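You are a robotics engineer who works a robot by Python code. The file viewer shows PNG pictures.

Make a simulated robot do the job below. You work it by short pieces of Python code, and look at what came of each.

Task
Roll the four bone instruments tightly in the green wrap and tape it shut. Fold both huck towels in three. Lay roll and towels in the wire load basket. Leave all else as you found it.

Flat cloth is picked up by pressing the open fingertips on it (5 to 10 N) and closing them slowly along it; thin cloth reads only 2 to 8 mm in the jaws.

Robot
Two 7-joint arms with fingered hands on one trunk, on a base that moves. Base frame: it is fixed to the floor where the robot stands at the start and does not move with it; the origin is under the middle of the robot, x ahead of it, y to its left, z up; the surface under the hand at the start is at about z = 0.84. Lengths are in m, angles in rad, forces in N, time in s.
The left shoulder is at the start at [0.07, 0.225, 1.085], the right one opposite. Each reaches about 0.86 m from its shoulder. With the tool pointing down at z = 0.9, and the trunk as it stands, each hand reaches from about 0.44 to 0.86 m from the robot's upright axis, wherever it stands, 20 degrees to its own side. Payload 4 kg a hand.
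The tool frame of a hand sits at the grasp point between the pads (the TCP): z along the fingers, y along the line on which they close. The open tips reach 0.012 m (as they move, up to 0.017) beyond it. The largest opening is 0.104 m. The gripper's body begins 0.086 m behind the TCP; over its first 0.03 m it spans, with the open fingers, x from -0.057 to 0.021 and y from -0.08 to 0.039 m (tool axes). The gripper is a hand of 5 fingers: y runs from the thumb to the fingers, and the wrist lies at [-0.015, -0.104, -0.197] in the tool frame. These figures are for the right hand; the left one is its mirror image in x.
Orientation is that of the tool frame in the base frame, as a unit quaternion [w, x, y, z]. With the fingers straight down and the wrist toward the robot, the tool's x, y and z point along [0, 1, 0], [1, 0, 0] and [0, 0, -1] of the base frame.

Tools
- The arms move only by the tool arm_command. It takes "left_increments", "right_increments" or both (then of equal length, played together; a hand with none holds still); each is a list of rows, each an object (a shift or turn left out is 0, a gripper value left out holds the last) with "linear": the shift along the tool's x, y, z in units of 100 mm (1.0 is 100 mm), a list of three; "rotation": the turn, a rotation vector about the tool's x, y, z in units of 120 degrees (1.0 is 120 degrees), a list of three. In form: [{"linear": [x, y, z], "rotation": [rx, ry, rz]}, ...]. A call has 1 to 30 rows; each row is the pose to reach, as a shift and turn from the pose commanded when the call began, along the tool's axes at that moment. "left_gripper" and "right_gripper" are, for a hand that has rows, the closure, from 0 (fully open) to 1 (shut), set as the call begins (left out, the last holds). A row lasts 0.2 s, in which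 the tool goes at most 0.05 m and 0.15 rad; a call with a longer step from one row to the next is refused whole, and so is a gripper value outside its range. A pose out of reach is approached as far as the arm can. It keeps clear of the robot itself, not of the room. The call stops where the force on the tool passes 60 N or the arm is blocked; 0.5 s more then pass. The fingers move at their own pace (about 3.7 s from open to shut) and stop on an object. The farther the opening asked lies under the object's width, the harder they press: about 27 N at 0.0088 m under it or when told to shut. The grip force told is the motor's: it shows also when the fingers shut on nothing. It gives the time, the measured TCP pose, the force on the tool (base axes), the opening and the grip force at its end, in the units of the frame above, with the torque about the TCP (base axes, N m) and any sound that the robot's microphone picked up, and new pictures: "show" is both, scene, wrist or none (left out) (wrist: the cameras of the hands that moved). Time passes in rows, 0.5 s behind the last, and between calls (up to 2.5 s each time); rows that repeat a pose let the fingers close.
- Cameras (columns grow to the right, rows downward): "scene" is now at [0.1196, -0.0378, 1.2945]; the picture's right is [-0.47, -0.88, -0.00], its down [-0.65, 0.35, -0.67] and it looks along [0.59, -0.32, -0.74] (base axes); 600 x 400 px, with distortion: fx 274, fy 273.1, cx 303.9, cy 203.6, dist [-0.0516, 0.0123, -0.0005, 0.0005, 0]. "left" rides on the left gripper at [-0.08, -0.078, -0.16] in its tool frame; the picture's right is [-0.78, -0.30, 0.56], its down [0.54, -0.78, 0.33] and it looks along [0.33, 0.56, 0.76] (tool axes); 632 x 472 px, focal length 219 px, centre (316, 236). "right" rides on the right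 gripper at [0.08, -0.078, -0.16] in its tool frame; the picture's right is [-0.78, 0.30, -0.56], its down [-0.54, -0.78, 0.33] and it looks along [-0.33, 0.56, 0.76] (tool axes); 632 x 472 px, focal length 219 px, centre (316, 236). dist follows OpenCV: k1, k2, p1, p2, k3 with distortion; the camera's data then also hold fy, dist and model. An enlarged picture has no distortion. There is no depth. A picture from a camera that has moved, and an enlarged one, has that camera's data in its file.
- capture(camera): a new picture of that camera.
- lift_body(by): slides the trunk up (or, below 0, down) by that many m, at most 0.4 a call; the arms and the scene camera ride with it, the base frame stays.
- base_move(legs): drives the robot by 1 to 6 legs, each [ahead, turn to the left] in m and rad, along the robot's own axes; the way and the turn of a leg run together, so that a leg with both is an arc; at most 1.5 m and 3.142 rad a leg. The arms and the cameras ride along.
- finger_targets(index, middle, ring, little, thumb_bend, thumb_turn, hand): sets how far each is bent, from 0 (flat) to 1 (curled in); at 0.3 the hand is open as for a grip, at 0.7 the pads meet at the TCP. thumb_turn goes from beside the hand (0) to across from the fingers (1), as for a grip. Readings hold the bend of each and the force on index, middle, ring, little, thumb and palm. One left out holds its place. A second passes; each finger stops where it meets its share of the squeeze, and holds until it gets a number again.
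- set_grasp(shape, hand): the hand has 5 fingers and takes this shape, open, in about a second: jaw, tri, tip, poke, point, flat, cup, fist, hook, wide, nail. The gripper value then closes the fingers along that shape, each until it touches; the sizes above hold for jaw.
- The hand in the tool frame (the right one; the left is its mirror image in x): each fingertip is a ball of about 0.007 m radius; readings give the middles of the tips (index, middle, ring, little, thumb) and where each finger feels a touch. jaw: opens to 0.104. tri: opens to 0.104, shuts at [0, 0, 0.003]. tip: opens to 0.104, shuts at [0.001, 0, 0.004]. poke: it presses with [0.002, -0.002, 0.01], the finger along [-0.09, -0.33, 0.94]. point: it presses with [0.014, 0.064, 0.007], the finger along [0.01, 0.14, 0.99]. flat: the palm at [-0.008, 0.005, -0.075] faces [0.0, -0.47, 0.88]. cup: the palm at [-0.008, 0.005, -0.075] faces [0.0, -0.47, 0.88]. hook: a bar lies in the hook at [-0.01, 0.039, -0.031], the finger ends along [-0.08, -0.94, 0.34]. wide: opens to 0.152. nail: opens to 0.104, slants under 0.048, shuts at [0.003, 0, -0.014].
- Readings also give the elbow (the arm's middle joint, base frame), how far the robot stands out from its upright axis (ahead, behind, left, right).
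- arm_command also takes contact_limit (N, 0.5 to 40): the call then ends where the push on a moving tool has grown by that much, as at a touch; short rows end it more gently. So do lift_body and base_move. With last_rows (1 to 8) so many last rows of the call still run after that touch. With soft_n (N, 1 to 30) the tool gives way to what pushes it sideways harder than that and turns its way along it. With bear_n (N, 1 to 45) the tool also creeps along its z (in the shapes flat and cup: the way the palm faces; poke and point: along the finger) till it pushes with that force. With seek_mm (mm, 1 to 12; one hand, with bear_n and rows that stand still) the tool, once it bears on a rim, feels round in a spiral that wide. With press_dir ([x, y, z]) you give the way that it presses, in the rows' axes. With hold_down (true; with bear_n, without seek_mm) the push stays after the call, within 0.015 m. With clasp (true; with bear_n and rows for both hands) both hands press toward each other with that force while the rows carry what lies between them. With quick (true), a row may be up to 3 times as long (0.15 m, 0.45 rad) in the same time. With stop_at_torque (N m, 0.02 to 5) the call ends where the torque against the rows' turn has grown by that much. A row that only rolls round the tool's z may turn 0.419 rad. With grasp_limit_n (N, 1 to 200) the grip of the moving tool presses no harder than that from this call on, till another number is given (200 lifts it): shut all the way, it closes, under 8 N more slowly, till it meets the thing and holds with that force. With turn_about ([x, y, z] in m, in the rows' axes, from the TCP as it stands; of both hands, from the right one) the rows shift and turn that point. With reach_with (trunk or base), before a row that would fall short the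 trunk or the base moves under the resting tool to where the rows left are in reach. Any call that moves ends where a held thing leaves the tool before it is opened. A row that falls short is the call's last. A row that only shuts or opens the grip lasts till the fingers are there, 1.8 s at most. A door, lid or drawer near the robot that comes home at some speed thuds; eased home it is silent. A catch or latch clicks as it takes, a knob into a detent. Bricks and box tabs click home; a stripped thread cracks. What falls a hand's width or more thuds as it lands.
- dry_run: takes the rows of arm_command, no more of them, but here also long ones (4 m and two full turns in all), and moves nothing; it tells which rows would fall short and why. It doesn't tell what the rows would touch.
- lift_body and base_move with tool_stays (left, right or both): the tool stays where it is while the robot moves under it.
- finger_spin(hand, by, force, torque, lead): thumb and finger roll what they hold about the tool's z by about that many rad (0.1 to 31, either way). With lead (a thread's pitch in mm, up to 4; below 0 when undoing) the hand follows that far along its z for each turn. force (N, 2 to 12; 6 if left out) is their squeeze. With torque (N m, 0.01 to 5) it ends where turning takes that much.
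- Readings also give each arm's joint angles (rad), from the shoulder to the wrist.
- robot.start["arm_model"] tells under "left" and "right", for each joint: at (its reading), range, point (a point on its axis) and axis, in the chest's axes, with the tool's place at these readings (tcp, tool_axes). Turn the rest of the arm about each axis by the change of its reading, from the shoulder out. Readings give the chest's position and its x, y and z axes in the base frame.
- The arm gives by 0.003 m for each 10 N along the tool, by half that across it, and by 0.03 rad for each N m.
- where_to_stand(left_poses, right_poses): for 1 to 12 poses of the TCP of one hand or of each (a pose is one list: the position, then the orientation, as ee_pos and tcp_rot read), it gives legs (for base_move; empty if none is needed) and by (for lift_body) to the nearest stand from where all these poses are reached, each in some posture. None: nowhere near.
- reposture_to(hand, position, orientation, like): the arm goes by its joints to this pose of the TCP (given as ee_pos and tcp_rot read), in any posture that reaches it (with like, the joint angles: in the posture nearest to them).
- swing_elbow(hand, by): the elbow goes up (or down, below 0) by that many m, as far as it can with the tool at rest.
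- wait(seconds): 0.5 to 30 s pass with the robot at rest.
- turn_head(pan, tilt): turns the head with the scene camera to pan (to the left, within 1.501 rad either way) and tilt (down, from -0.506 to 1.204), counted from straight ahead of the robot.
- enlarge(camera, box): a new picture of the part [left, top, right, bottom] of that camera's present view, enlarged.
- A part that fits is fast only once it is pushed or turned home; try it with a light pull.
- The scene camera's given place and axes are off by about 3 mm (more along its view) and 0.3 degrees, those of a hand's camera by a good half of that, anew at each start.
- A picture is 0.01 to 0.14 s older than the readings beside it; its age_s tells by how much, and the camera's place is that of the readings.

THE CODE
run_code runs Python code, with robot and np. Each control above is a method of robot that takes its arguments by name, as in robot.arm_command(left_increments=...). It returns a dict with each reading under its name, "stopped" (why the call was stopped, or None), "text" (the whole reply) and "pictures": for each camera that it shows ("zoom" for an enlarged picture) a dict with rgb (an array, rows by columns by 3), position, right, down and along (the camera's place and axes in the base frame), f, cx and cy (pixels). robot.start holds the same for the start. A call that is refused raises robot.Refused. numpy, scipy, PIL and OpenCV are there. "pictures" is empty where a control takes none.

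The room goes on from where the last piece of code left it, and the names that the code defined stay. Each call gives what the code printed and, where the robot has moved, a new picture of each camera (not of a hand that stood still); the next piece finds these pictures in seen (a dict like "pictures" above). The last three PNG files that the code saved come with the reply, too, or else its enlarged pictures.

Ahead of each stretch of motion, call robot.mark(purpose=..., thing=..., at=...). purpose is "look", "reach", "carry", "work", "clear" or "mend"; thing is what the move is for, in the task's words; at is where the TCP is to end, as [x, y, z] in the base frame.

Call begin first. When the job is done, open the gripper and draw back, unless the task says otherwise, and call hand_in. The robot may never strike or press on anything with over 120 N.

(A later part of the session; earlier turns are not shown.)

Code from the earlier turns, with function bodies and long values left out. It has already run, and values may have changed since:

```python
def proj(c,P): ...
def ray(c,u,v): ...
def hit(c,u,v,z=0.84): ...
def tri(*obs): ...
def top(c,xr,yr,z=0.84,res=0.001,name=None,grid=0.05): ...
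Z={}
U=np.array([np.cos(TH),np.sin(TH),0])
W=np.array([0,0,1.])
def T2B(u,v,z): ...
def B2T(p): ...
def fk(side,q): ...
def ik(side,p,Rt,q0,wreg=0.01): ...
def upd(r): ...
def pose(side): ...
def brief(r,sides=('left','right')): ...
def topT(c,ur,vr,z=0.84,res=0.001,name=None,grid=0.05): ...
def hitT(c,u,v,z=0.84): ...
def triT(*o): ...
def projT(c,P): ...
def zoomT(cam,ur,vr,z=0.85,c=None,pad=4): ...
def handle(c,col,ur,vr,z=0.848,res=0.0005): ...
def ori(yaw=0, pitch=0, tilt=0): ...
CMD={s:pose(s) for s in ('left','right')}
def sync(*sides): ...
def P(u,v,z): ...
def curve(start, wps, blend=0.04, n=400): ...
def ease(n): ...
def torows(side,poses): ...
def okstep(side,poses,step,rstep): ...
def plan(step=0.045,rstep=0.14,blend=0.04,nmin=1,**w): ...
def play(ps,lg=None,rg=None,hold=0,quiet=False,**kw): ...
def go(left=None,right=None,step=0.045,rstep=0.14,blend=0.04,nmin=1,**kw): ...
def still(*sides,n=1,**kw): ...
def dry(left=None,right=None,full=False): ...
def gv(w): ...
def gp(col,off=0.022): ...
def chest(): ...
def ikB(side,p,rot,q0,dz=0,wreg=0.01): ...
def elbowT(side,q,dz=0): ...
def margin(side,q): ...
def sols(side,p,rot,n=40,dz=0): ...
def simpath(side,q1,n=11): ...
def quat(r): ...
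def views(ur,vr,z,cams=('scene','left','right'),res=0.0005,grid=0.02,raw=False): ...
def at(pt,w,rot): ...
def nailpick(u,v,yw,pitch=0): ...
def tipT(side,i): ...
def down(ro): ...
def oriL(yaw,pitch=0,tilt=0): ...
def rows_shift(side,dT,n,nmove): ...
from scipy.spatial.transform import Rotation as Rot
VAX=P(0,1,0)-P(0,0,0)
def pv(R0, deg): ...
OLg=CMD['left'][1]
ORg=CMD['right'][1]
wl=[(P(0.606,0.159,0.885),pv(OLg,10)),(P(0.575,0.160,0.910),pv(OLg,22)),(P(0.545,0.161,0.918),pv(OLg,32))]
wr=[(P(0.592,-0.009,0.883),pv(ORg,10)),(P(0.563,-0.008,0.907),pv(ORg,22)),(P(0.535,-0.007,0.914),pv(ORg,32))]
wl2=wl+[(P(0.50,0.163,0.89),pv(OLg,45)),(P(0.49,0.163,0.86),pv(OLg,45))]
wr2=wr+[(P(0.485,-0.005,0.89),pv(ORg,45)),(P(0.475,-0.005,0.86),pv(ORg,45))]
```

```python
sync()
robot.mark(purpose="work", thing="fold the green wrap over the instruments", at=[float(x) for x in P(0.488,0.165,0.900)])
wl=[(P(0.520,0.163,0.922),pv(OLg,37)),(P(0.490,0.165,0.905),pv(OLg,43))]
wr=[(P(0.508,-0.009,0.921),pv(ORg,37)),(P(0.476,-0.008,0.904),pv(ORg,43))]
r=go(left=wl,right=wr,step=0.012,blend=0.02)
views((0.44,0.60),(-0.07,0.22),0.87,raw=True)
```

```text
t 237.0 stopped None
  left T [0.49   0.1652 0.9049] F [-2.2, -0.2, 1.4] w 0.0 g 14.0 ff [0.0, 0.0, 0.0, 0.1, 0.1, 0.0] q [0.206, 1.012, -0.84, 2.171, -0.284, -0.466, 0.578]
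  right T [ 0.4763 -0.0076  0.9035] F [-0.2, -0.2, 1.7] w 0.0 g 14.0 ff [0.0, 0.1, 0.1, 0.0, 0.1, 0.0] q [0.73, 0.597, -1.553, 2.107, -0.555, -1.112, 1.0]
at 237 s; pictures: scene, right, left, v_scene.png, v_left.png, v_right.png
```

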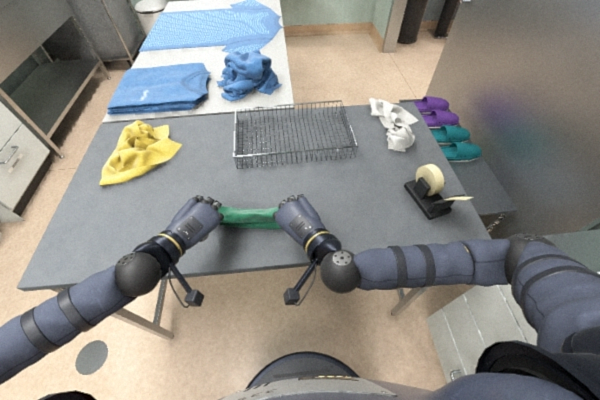

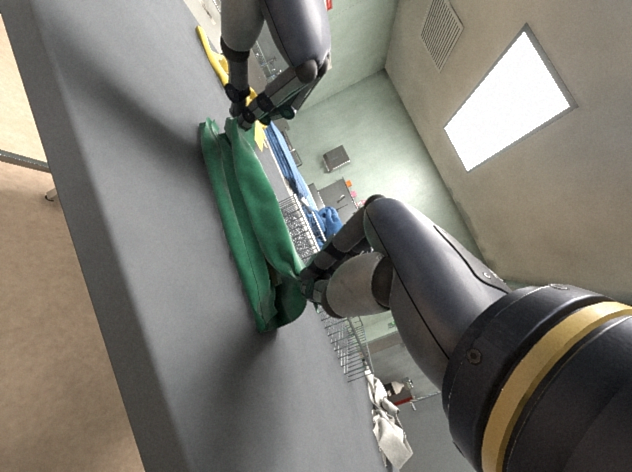

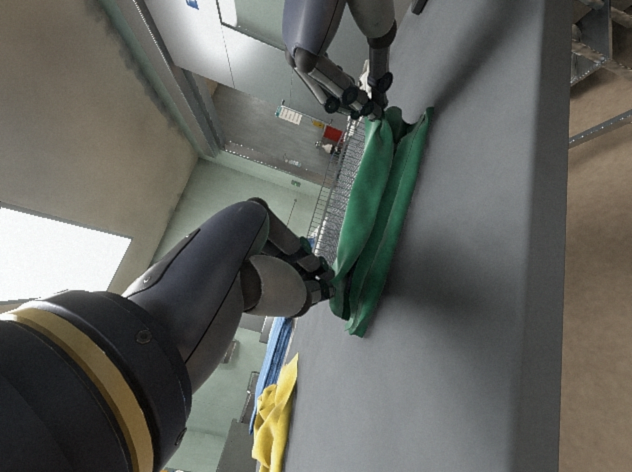

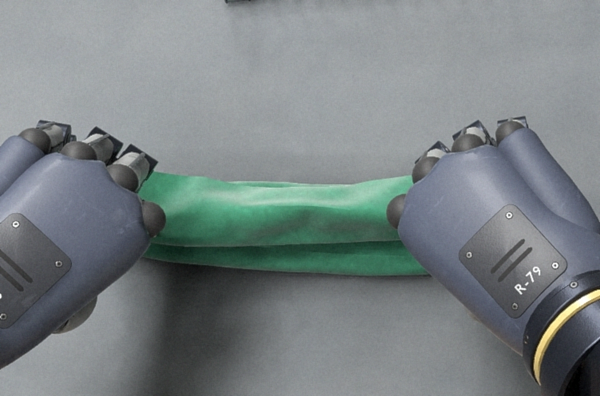

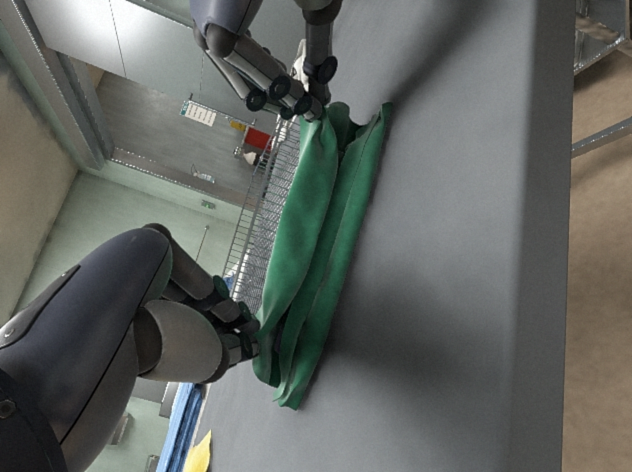

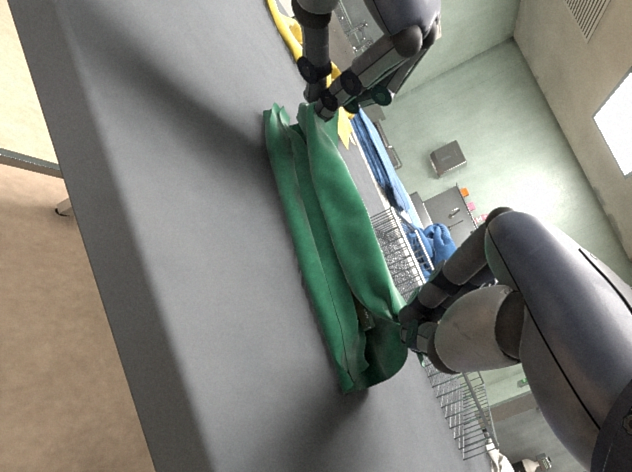

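```python
import cv2
from PIL import Image
def virt(c,look_T,f=900,W=800,H=500,up=np.array([0,0,1.0])):
    # re-project the picture c into an upright virtual camera that looks at a table-frame point
    o=np.array(c['position']); t=P(*look_T)
    a=t-o; a/=np.linalg.norm(a)
    r_=np.cross(a,up); r_/=np.linalg.norm(r_); d=np.cross(a,r_)
    xs,ys=np.meshgrid(np.arange(W)-W/2,np.arange(H)-H/2)
    D=a[None,None]*f+xs[...,None]*r_+ys[...,None]*d
    X=D@np.array(c['right']);Y=D@np.array(c['down']);Zz=D@np.array(c['along'])
    mx=(c['f']*X/Zz+c['cx']).astype(np.float32); my=(c.get('fy',c['f'])*Y/Zz+c['cy']).astype(np.float32)
    im=cv2.remap(np.ascontiguousarray(c['rgb']),mx,my,cv2.INTER_CUBIC)
    return dict(rgb=im,position=o,right=r_,down=d,along=a,f=f,cx=W/2,cy=H/2)
def bright(im,g=1.0):
    x=(im/255.0)**(1/g); return (x*255).astype(np.uint8)
V={}
def upv(look,cams=('left','right'),f=700,g=1.3,src=None):
    for k in cams:
        V[k]=virt((src or Z)[k],look,f=f)
        Image.fromarray(bright(V[k]['rgb'],g)).save(f'u_{k}.png')
upv((0.50,0.08,0.87))
for k in ('left','right','scene'): print(k,np.round(B2T(np.array(Z[k]['position'])),3))
Image.fromarray(topT(Z['scene'],(0.44,0.60),(-0.07,0.22),0.85,0.0005,'u_scene.png',0.02)) if False else None
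topT(Z['scene'],(0.44,0.60),(-0.07,0.22),0.85,0.0005,'u_scene.png',0.02)
```

```text
Traceback (most recent call last):
  File "code95", line 19, in upv
    V[k]=virt((src or Z)[k],look,f=f)
         ~~~~^^^^^^^^^^^^^^^^^^^^^^^^
  File "code95", line 5, in virt
    o=np.array(c['position']); t=P(*look_T)
                                 ~^^^^^^^^^
  File "code9", line 10, in P
    def P(u,v,z): return T2B(u,v,z)
                         ~~~^^^^^^^
  File "code6", line 10, in T2B
    def T2B(u,v,z): return u*U+v*V+z*W
                               ~^~
TypeError: unsupported operand type(s) for *: 'float' and 'dict'
at 237 s; pictures: none, as the robot has not moved
```

```python
V=VAX.copy()
print(U,V,W,P(0.5,0.1,0.85))
VV={}
def upv(look,cams=('left','right'),f=700,g=1.3,src=None):
    for k in cams:
        VV[k]=virt((src or Z)[k],look,f=f)
        Image.fromarray(bright(VV[k]['rgb'],g)).save(f'u_{k}.png')
upv((0.50,0.08,0.87))
for k in ('left','right','scene'): print(k,np.round(B2T(np.array(Z[k]['position'])),3))
_=topT(Z['scene'],(0.44,0.60),(-0.07,0.22),0.85,0.0005,'u_scene.png',0.02)
```

```text
[ 0.965  -0.2622  0.    ] [0.2622 0.965  0.    ] [0. 0. 1.] [ 0.5087 -0.0346  0.85  ]
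left [0.299 0.175 0.943]
right [0.286 0.004 0.944]
scene [ 0.123 -0.007  1.437]
at 237 s; pictures: u_left.png, u_right.png, u_scene.png
```

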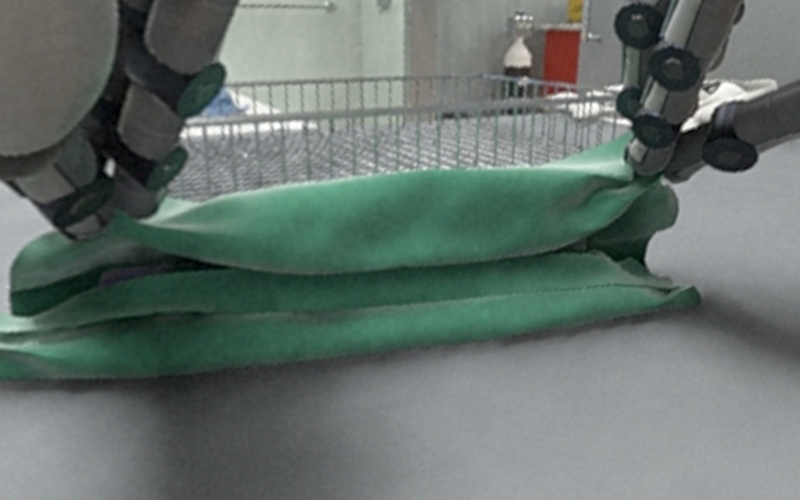

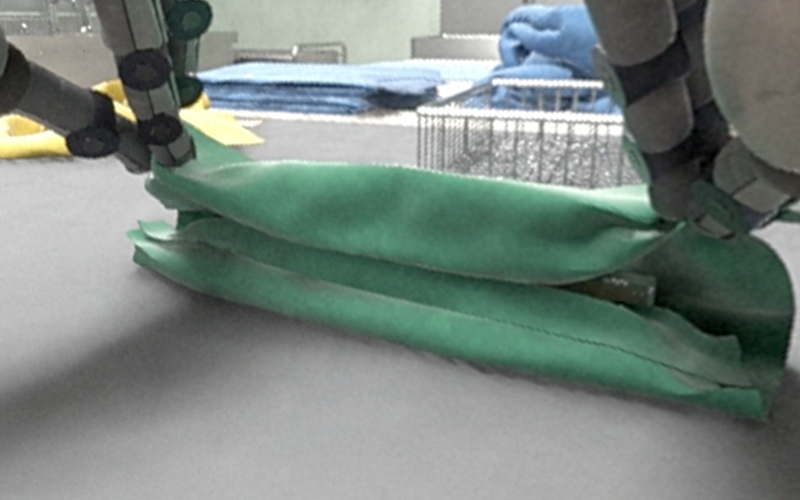

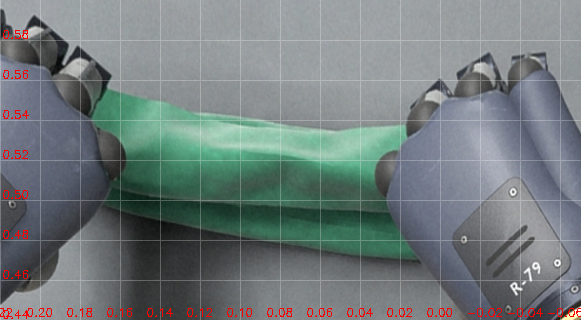

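```python
robot.mark(purpose="work", thing="fold the green wrap over the instruments", at=[float(x) for x in P(0.468,0.168,0.875)])
wl=[(P(0.474,0.167,0.892),pv(OLg,47)),(P(0.466,0.168,0.875),pv(OLg,50))]
wr=[(P(0.459,-0.010,0.891),pv(ORg,47)),(P(0.450,-0.011,0.875),pv(ORg,50))]
r=go(left=wl,right=wr,step=0.010,blend=0.02)
views((0.44,0.60),(-0.07,0.22),0.86,raw=True)
upv((0.49,0.08,0.86))
_=topT(Z['scene'],(0.42,0.60),(-0.07,0.22),0.85,0.0005,'u_scene.png',0.02)
```

```text
t 238.7 stopped None
  left T [0.4663 0.168  0.8747] F [-3.1, 3.2, 3.6] w 0.0 g 14.4 ff [0.1, 0.0, 0.0, 0.0, 0.1, 0.0] q [-0.14, 0.864, -0.59, 2.112, -0.695, -0.291, 0.682]
  right T [ 0.4501 -0.0107  0.8746] F [-2.0, -0.9, -0.1] w 0.0 g 14.2 ff [0.0, 0.1, 0.0, 0.0, 0.1, 0.1] q [0.599, 0.597, -1.607, 2.044, -0.876, -1.11, 1.107]
at 239 s; pictures: scene, right, left, u_left.png, u_right.png, u_scene.png
```

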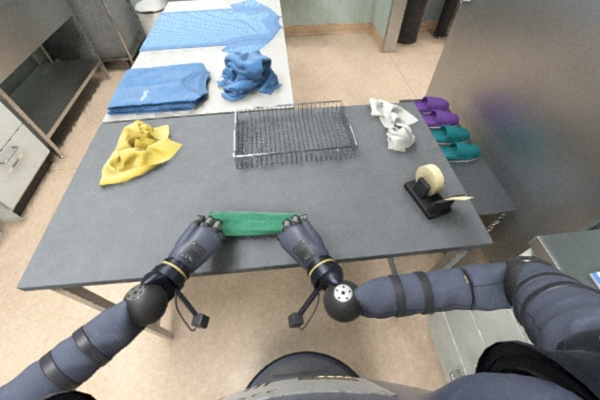

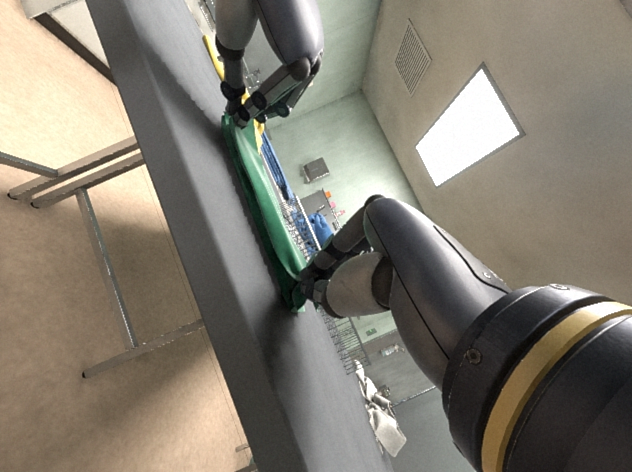

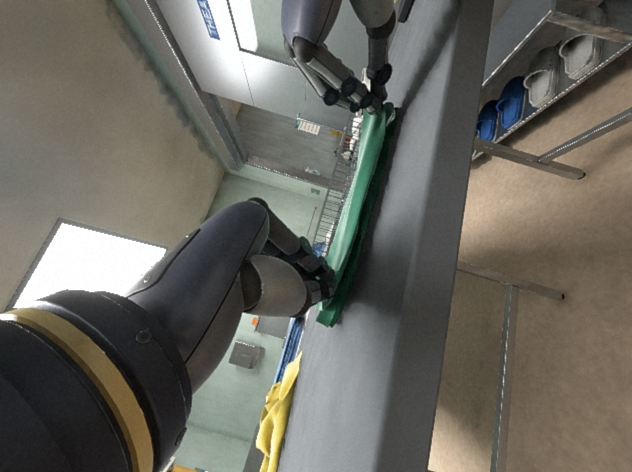

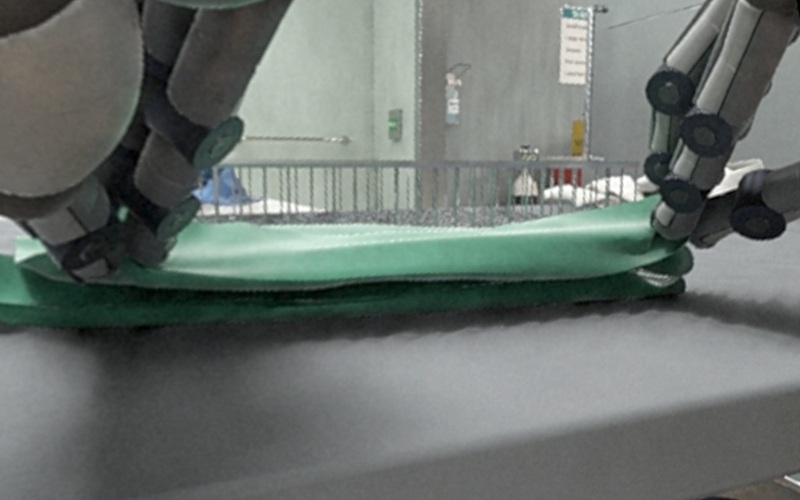

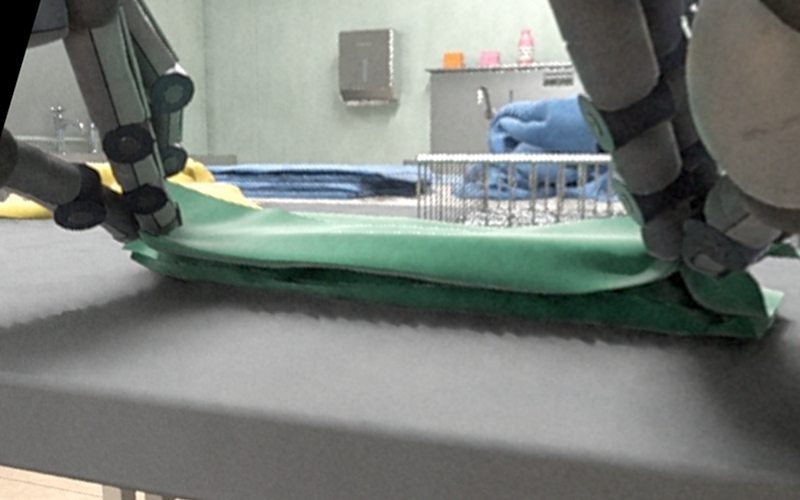

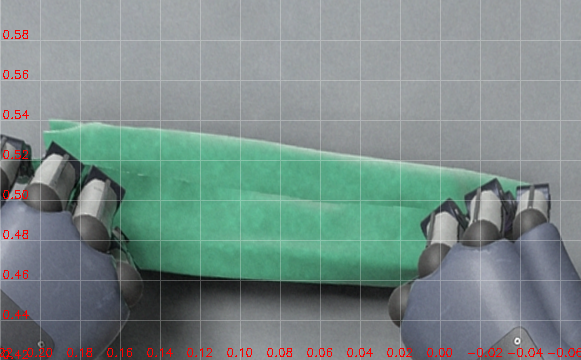

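```python
robot.mark(purpose="work", thing="fold the green wrap down the near side of the instruments", at=[float(x) for x in P(0.476,0.169,0.859)])
wl=[(P(0.468,0.169,0.863),pv(OLg,55)),(P(0.477,0.169,0.859),pv(OLg,59))]
wr=[(P(0.450,-0.012,0.863),pv(ORg,55)),(P(0.457,-0.012,0.859),pv(ORg,59))]
d=dry(wl,wr)
r=go(left=wl,right=wr,step=0.006,blend=0.01,contact_limit=8)
views((0.44,0.60),(-0.07,0.22),0.86,raw=True)
upv((0.49,0.08,0.86))
_=topT(Z['scene'],(0.42,0.60),(-0.07,0.22),0.85,0.0005,'u_scene.png',0.02)
```

```text
2 rows: every row is in reach
left fingertips at the last pose, as now bent (base frame): [[0.506, 0.033, 0.855], [0.515, 0.043, 0.865], [0.52, 0.052, 0.877], [0.519, 0.062, 0.894], [0.508, 0.046, 0.853]]
right fingertips at the last pose, as now bent (base frame): [[0.441, -0.13, 0.857], [0.443, -0.141, 0.862], [0.442, -0.154, 0.874], [0.434, -0.163, 0.89], [0.437, -0.139, 0.854]]
t 240.2 stopped None
  left T [0.477  0.1688 0.859 ] F [-2.1, 2.1, 3.9] w 0.0 g 13.7 ff [0.1, 0.1, 0.0, 0.0, 0.0, 0.0] q [-0.326, 0.501, -0.272, 1.963, -0.984, 0.077, 0.618]
  right T [ 0.4573 -0.0118  0.8588] F [-4.5, 0.6, -0.3] w 0.0 g 13.9 ff [0.0, 0.1, 0.0, 0.0, 0.1, 0.0] q [0.546, 0.567, -1.635, 1.894, -1.162, -1.108, 1.253]
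at 240 s; pictures: scene, right, left, u_left.png, u_right.png, u_scene.png
```

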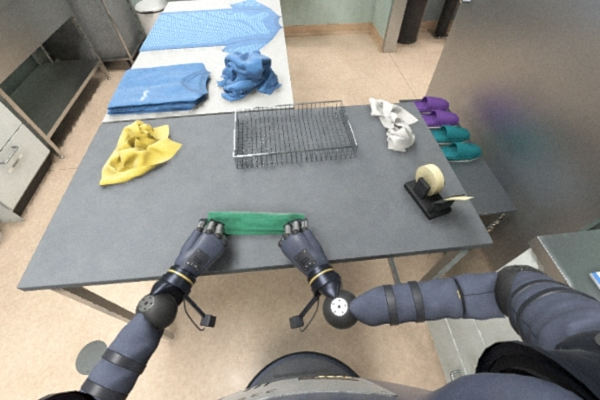

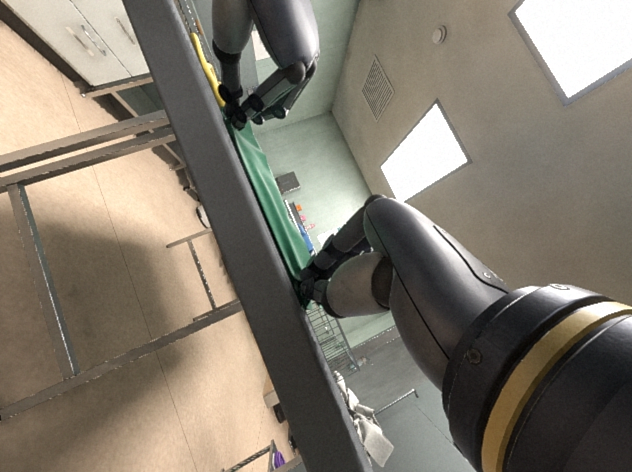

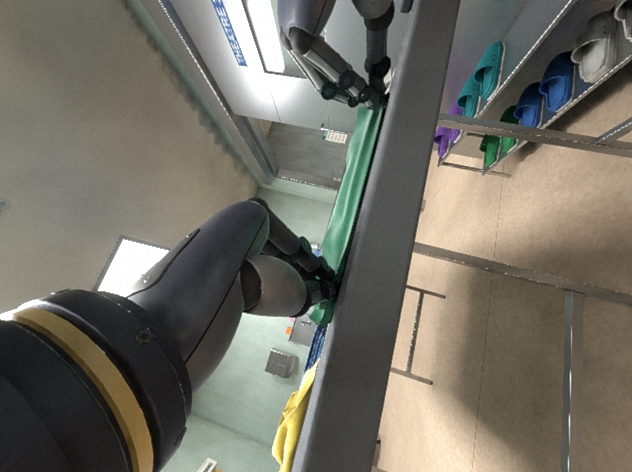

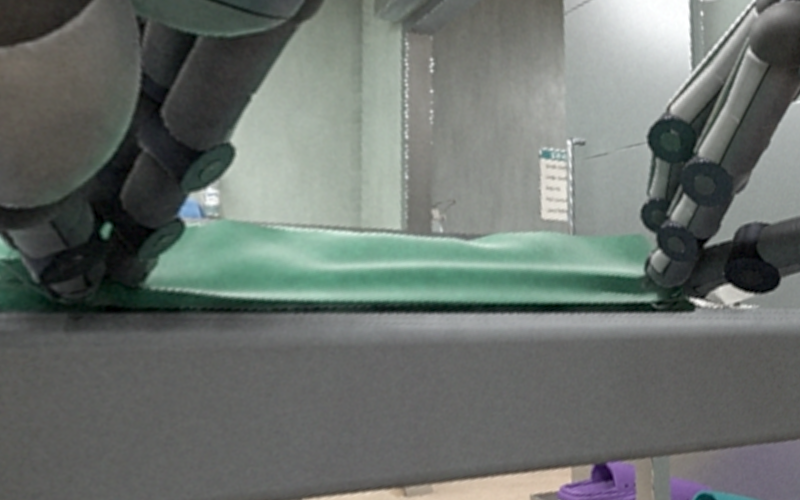

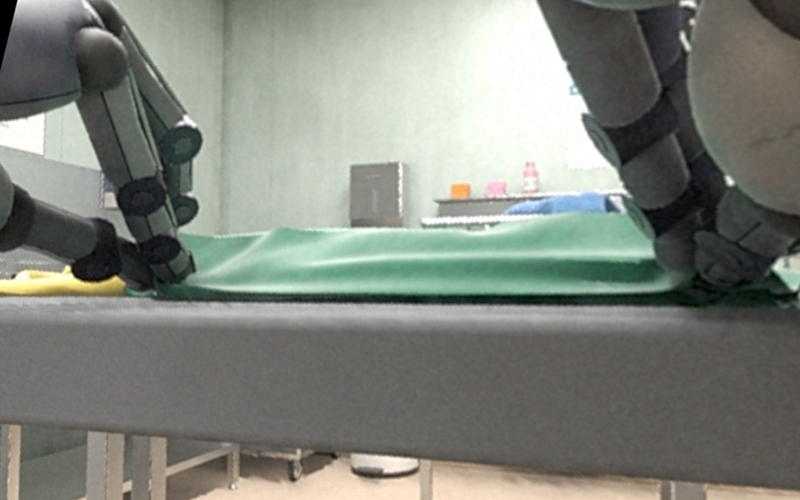

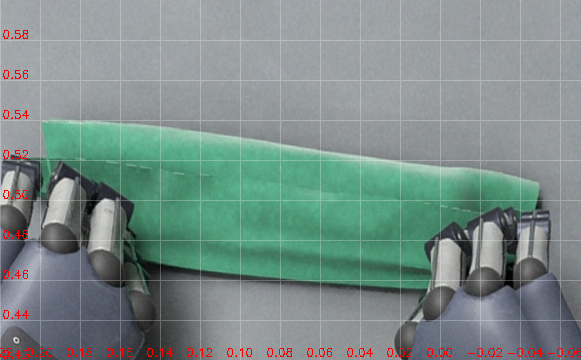

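```python
robot.mark(purpose="work", thing="snug the green wrap against the instruments", at=[float(x) for x in P(0.491,0.171,0.858)])
wl=[(P(0.491,0.171,0.858),pv(OLg,60))]
wr=[(P(0.471,-0.014,0.858),pv(ORg,60))]
r=go(left=wl,right=wr,step=0.005,blend=0.01,contact_limit=8)
views((0.44,0.60),(-0.07,0.22),0.86,raw=True)
upv((0.49,0.08,0.86))
_=topT(Z['scene'],(0.42,0.60),(-0.07,0.22),0.85,0.0005,'u_scene.png',0.02)
```

```text
t 241.3 stopped None
  left T [0.4911 0.1706 0.8577] F [-2.4, 0.4, 2.1] w 0.0 g 14.1 ff [0.0, 0.0, 0.0, 0.0, 0.0, 0.0] q [-0.284, 0.489, -0.272, 1.923, -0.981, 0.094, 0.616]
  right T [ 0.4706 -0.0133  0.8578] F [-3.2, 2.3, -0.7] w 0.0 g 13.7 ff [0.0, 0.0, 0.0, 0.0, 0.0, 0.0] q [0.574, 0.564, -1.642, 1.857, -1.169, -1.098, 1.286]
at 241 s; pictures: scene, right, left, u_left.png, u_right.png, u_scene.png
```

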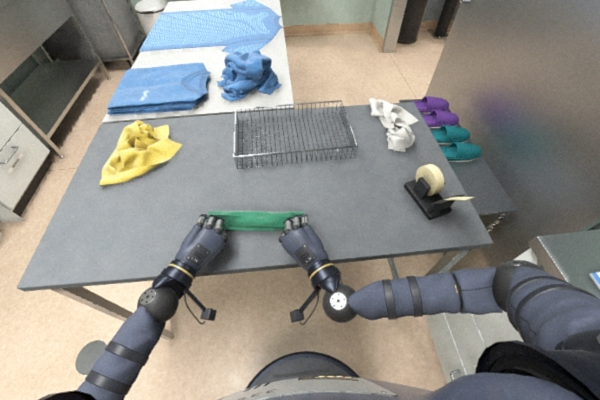

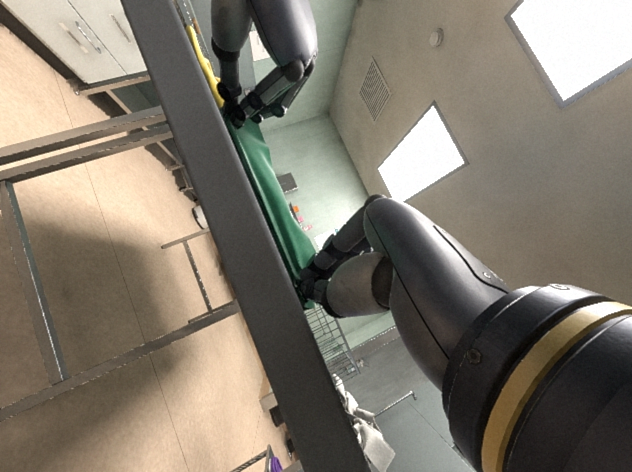

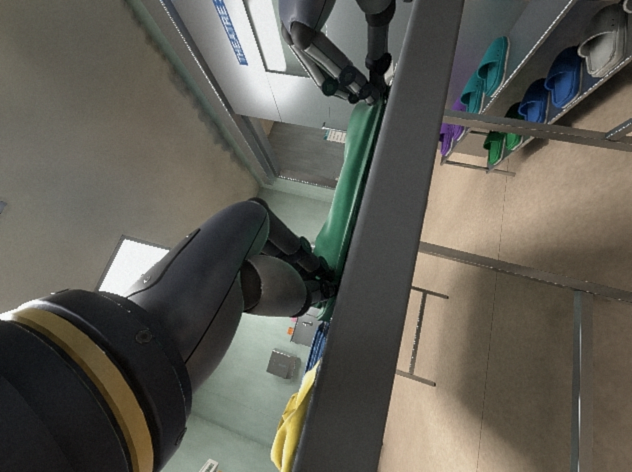

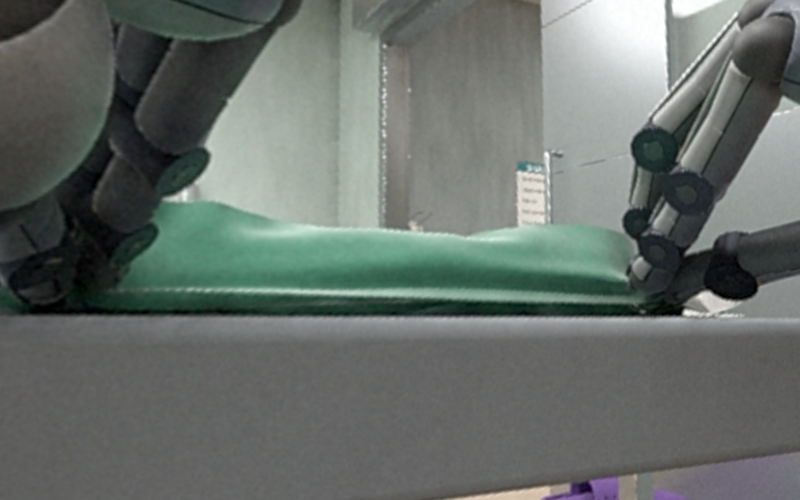

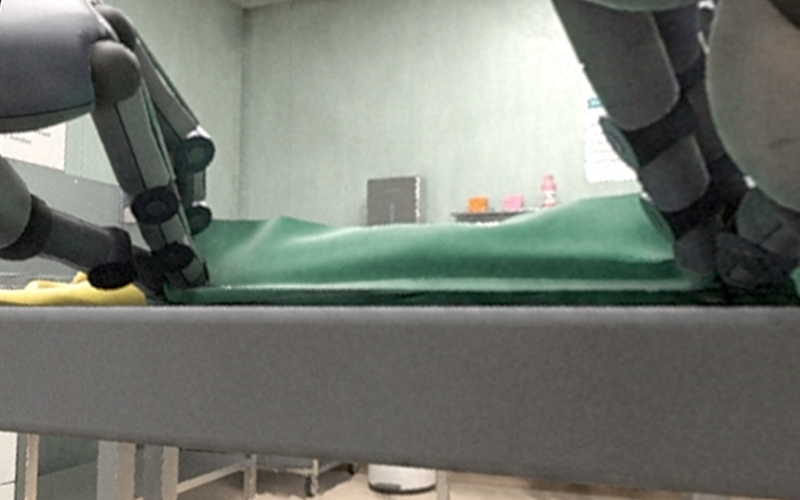

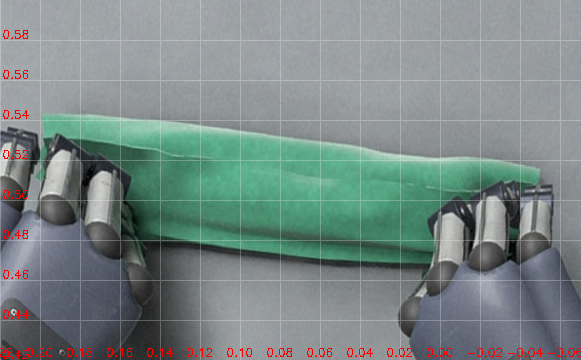

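```python
robot.mark(purpose="clear", thing="right corner of the green wrap", at=[float(x) for x in P(0.462,-0.016,0.865)])
r=go(right=[(P(0.464,-0.015,0.865),pv(ORg,58))],step=0.002,rg=gv(0.016))
robot.mark(purpose="reach", thing="free edge of the green wrap", at=[float(x) for x in P(0.478,0.0,0.925)])
wr=[(P(0.445,-0.018,0.878),pv(ORg,52)),(P(0.445,-0.015,0.91),pv(ori(20,0,0),35)),(P(0.478,0.0,0.925),pv(ori(0,0,-10),15))]
d=dry(None,wr)
r=go(right=wr,step=0.02,blend=0.02,rg=gv(0.03))
views((0.44,0.58),(-0.07,0.22),0.86,raw=True)
upv((0.49,0.08,0.86))
_=topT(Z['scene'],(0.42,0.60),(-0.07,0.22),0.85,0.0005,'u_scene.png',0.02)
```

```text
t 242.8 stopped None
  right T [ 0.4647 -0.0143  0.8644] F [-2.5, -0.8, -3.4] w 0.0164 g 0.1 ff [0.1, 0.0, 0.1, 0.0, 0.1, 0.0] q [0.574, 0.579, -1.632, 1.913, -1.112, -1.096, 1.237]
10 rows: every row is in reach
right fingertips at the last pose, as now bent (base frame): [[0.478, -0.123, 0.926], [0.474, -0.139, 0.923], [0.471, -0.156, 0.923], [0.465, -0.172, 0.935], [0.447, -0.12, 0.918]]
t 245.2 stopped None
  right T [0.4777 0.0003 0.9248] F [-2.5, -0.7, -1.7] w 0.0296 g 0.1 ff [0.0, 0.1, 0.0, 0.1, 0.0, 0.0] q [0.581, 0.374, -1.105, 2.121, -0.077, -1.522, 1.234]
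at 245 s; pictures: scene, right, u_left.png, u_right.png, u_scene.png
```

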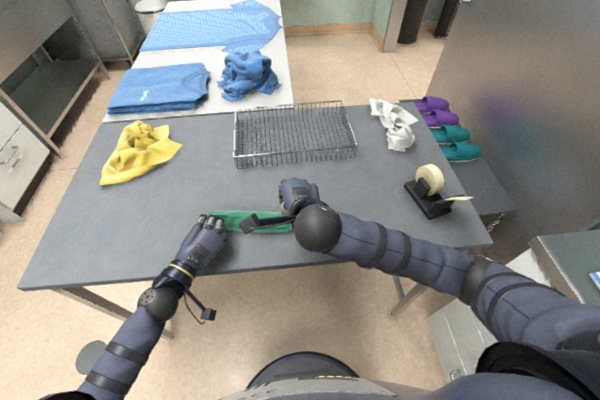

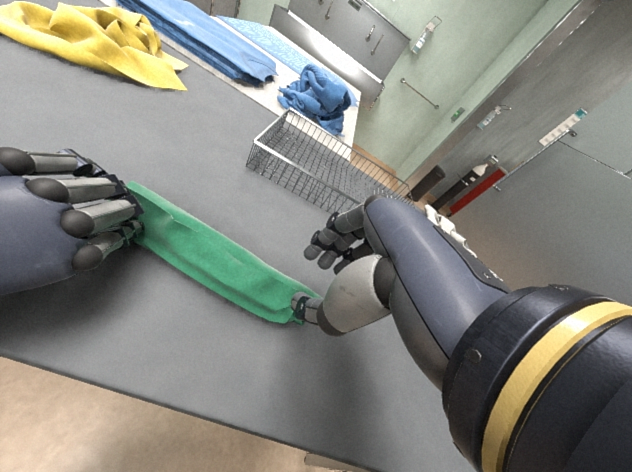

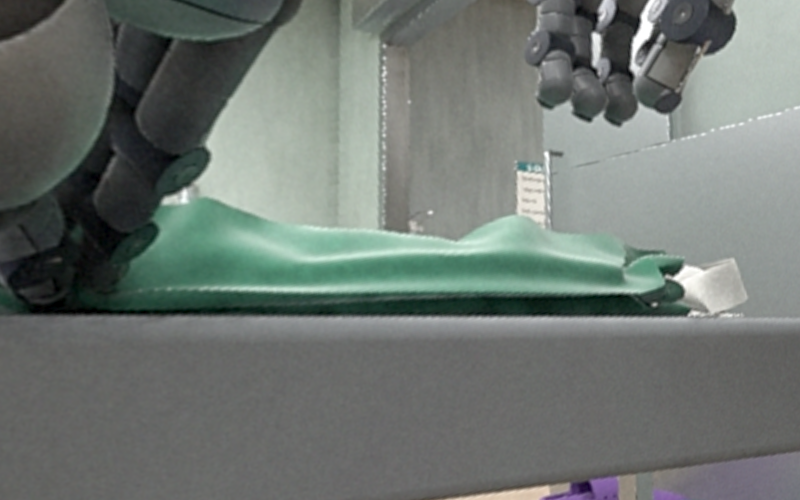

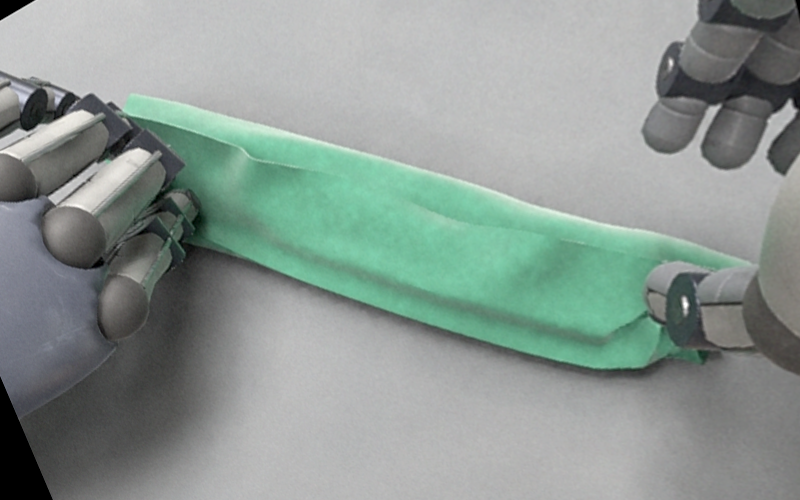

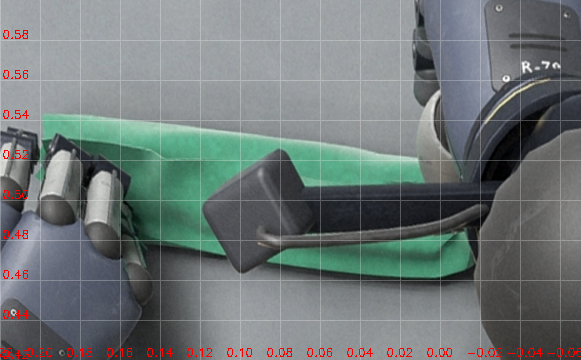

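```python
robot.mark(purpose="reach", thing="free edge of the green wrap", at=[float(x) for x in P(0.552,0.122,0.895)])
r=upd(robot.set_grasp(shape='poke',hand='right')); sync(); brief(r)
for i in range(5): 
    print(i,np.round(pose('right')[1].inv().apply(P(*tipT('right',i))-pose('right')[0]),4))
PK=np.array([0.002,-0.002,0.010])
OP=ori(20,0,0)
def pk(u,v,z,R_=None):
    R_=R_ or OP
    return (at(PK,P(u,v,z),R_),R_)
try:
    w=[pk(0.52,0.07,0.915),pk(0.55,0.122,0.888)]
    w2=w+[pk(0.54,0.124,0.869),pk(0.50,0.12,0.868),pk(0.47,0.11,0.848),pk(0.45,0.0,0.848)]
    print([np.round(B2T(x[0]),3) for x in w2])
    d=dry(None,w2)
except Exception as e:
    import traceback; traceback.print_exc()
```

```text
t 246.8 stopped None
  left T [0.4911 0.1708 0.8577] F [-2.8, 1.7, 2.7] w 0.0 g 14.4 ff [0.1, 0.1, 0.1, 0.2, 0.1, 0.1] q [-0.284, 0.489, -0.272, 1.923, -0.981, 0.094, 0.614]
  right T [0.4774 0.0003 0.9247] F [-2.7, -0.6, -1.6] w 0.0 g 0.0 ff [0.0, 0.1, 0.1, 0.1, 0.1, 0.0] q [0.579, 0.374, -1.107, 2.121, -0.08, -1.522, 1.234]
0 [0.002  0.0049 0.0038]
1 [-0.0088 -0.0029 -0.045 ]
2 [-0.025  -0.0072 -0.049 ]
3 [-0.0376 -0.0081 -0.0561]
4 [ 0.0119  0.0001 -0.0382]
Traceback (most recent call last):
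  File "code101", line 13, in <module>
    print([np.round(B2T(x[0]),3) for x in w2])
                    ~~~^^^^^^
  File "code6", line 11, in B2T
    def B2T(p): p=np.asarray(p); return np.array([p@U,p@V,p[2]])
                  ~~~~~~~~~~^^^
ValueError: setting an array element with a sequence. The requested array has an inhomogeneous shape after 1 dimensions. The detected shape was (2,) + inhomogeneous part.
at 247 s; pictures: scene, right
```

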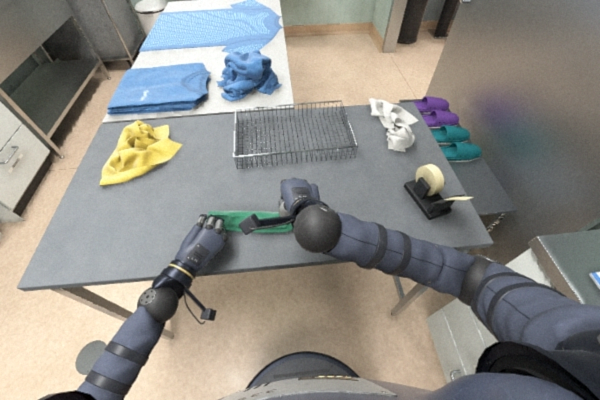

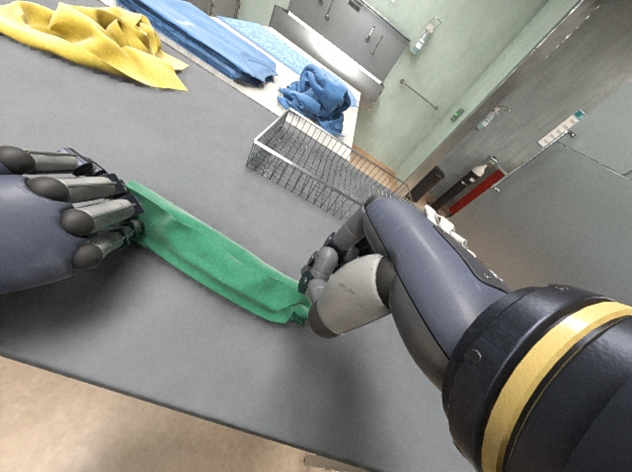

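```python
BC=np.array([0.002,0.0049,0.0038])
def pk(u,v,z,R_=None):
    return at(BC,P(u,v,z),R_ if R_ is not None else OP)
w=[pk(0.52,0.07,0.915),pk(0.548,0.124,0.885)]
w2=w+[pk(0.54,0.124,0.876),pk(0.50,0.12,0.876),pk(0.47,0.11,0.854),pk(0.45,0.0,0.854)]
d=dry(None,w2)
if 'every row' in d['text']:
    r=go(left=[(P(0.493,0.171,0.873),pv(OLg,62))],right=w,step=0.025,blend=0.02)
    views((0.44,0.58),(-0.07,0.22),0.86,raw=True)
    upv((0.50,0.11,0.86))
    _=topT(Z['scene'],(0.42,0.60),(-0.07,0.22),0.85,0.0005,'u_scene.png',0.02)
```

```text
11 rows: every row is in reach
right fingertips at the last pose, as now bent (base frame): [[0.434, -0.118, 0.854], [0.428, -0.13, 0.903], [0.425, -0.146, 0.907], [0.426, -0.159, 0.914], [0.429, -0.11, 0.896]]
t 249.3 stopped None
  left T [0.493  0.1714 0.8728] F [-0.1, 2.2, 0.5] w 0.0 g 14.1 ff [0.1, 0.1, 0.0, 0.0, 0.0, 0.0] q [-0.297, 0.461, -0.236, 1.944, -0.984, 0.124, 0.59]
  right T [0.5447 0.1208 0.8889] F [-2.2, 0.1, 0.0] w 0.0 g 0.1 ff [0.0, 0.0, 0.0, 0.0, 0.0, 0.0] q [0.86, 0.0, -1.143, 1.452, 0.312, -1.365, 0.829]
at 249 s; pictures: scene, right, left, u_left.png, u_right.png, u_scene.png
```

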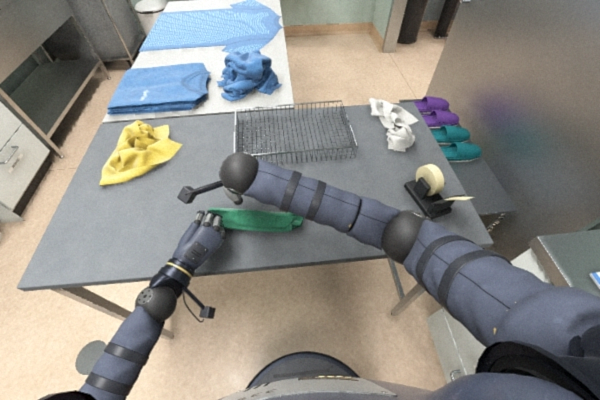

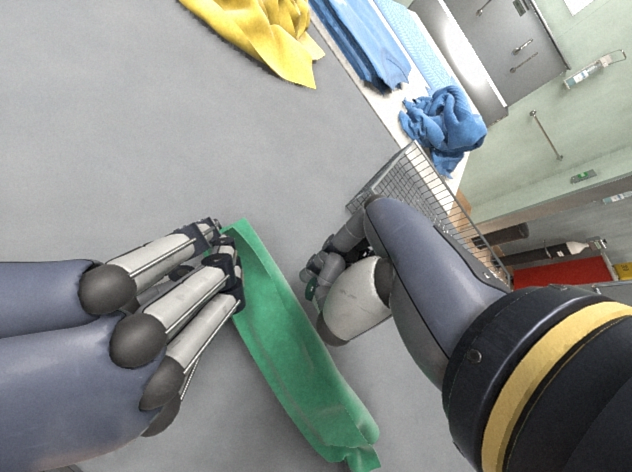

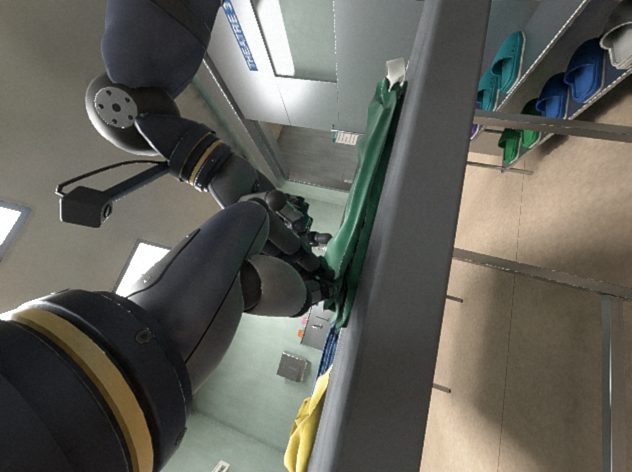

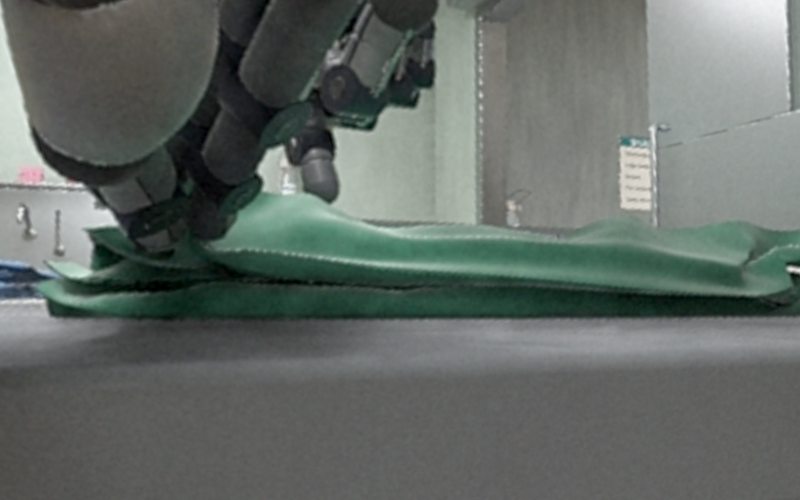

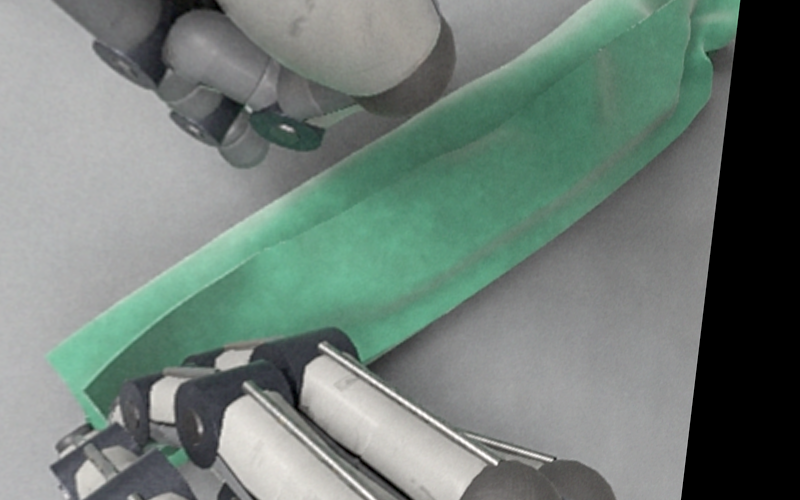

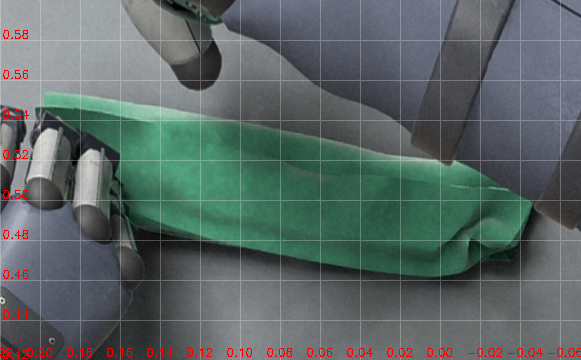

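```python
def line_tri(cA,ptsA,cB,ptsB):
    # for each pixel in A find the point on polyline ptsB in B whose ray passes nearest
    def ray(c,p):
        d=np.array(c['along'])*c['f']+(p[0]-c['cx'])*np.array(c['right'])+(p[1]-c['cy'])*np.array(c['down'])
        return np.array(c['position']),d/np.linalg.norm(d)
    B=np.array(ptsB,float); Bs=np.concatenate([np.linspace(B[i],B[i+1],40) for i in range(len(B)-1)])
    out=[]
    for p in ptsA:
        o1,d1=ray(cA,p); best=None
        for q in Bs:
            o2,d2=ray(cB,q)
            A=np.array([d1,-d2]).T; t=np.linalg.lstsq(A,o2-o1,rcond=None)[0]
            a=o1+t[0]*d1;b=o2+t[1]*d2;e=np.linalg.norm(a-b)
            if best is None or e<best[0]: best=(e,(a+b)/2)
        out.append(np.r_[B2T(best[1]),best[0]])
    return np.round(out,4)
edgeR=[(85,393),(150,325),(200,287),(270,248),(300,232),(380,183),(450,148),(520,108),(600,48),(680,0)]
print(line_tri(VV['left'],[(262,194),(285,193),(310,195),(335,207),(360,220),(400,227),(460,226)],VV['right'],edgeR))
farR=[(48,357),(200,252),(400,124),(590,0)]
print([np.round(hitT(VV['right'],*p,0.858),3) for p in farR])
for i in range(5): print('L',i,np.round(tipT('left',i),3))
```

```text
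[[0.5225 0.1485 0.8784 0.0001]
 [0.5206 0.1417 0.8788 0.0002]
 [0.5188 0.1339 0.8783 0.0001]
 [0.5185 0.1257 0.8747 0.0001]
 [0.5187 0.1173 0.8708 0.    ]
 [0.5169 0.1041 0.8688 0.0001]
 [0.5112 0.085  0.8692 0.0001]]
[array([0.55 , 0.201, 0.858]), array([0.543, 0.151, 0.858]), array([0.531, 0.077, 0.858]), array([ 0.518, -0.006,  0.858])]
L 0 [0.495 0.167 0.868]
L 1 [0.502 0.179 0.879]
L 2 [0.502 0.189 0.891]
L 3 [0.498 0.198 0.909]
L 4 [0.495 0.18  0.867]
at 249 s; pictures: none, as the robot has not moved
```

```python
robot.mark(purpose="work", thing="turn out the doubled edge of the green wrap", at=[float(x) for x in pk(0.499,0.127,0.873)[0]])
w=[pk(0.540,0.139,0.8745),pk(0.516,0.138,0.8745),pk(0.499,0.127,0.873)]
r=go(right=w,step=0.008,blend=0.008,contact_limit=7)
views((0.44,0.58),(-0.07,0.22),0.86,raw=True)
upv((0.50,0.11,0.86))
_=topT(Z['scene'],(0.42,0.60),(-0.07,0.22),0.85,0.0005,'u_scene.png',0.02)
```

```text
t 252.3 stopped None
  right T [0.496  0.1236 0.8771] F [0.0, 0.6, -0.9] w 0.0 g 0.0 ff [0.1, 0.0, 0.0, 0.0, 0.0, 0.0] q [0.791, 0.028, -1.204, 1.599, 0.246, -1.435, 0.92]
at 252 s; pictures: scene, right, u_left.png, u_right.png, u_scene.png
```

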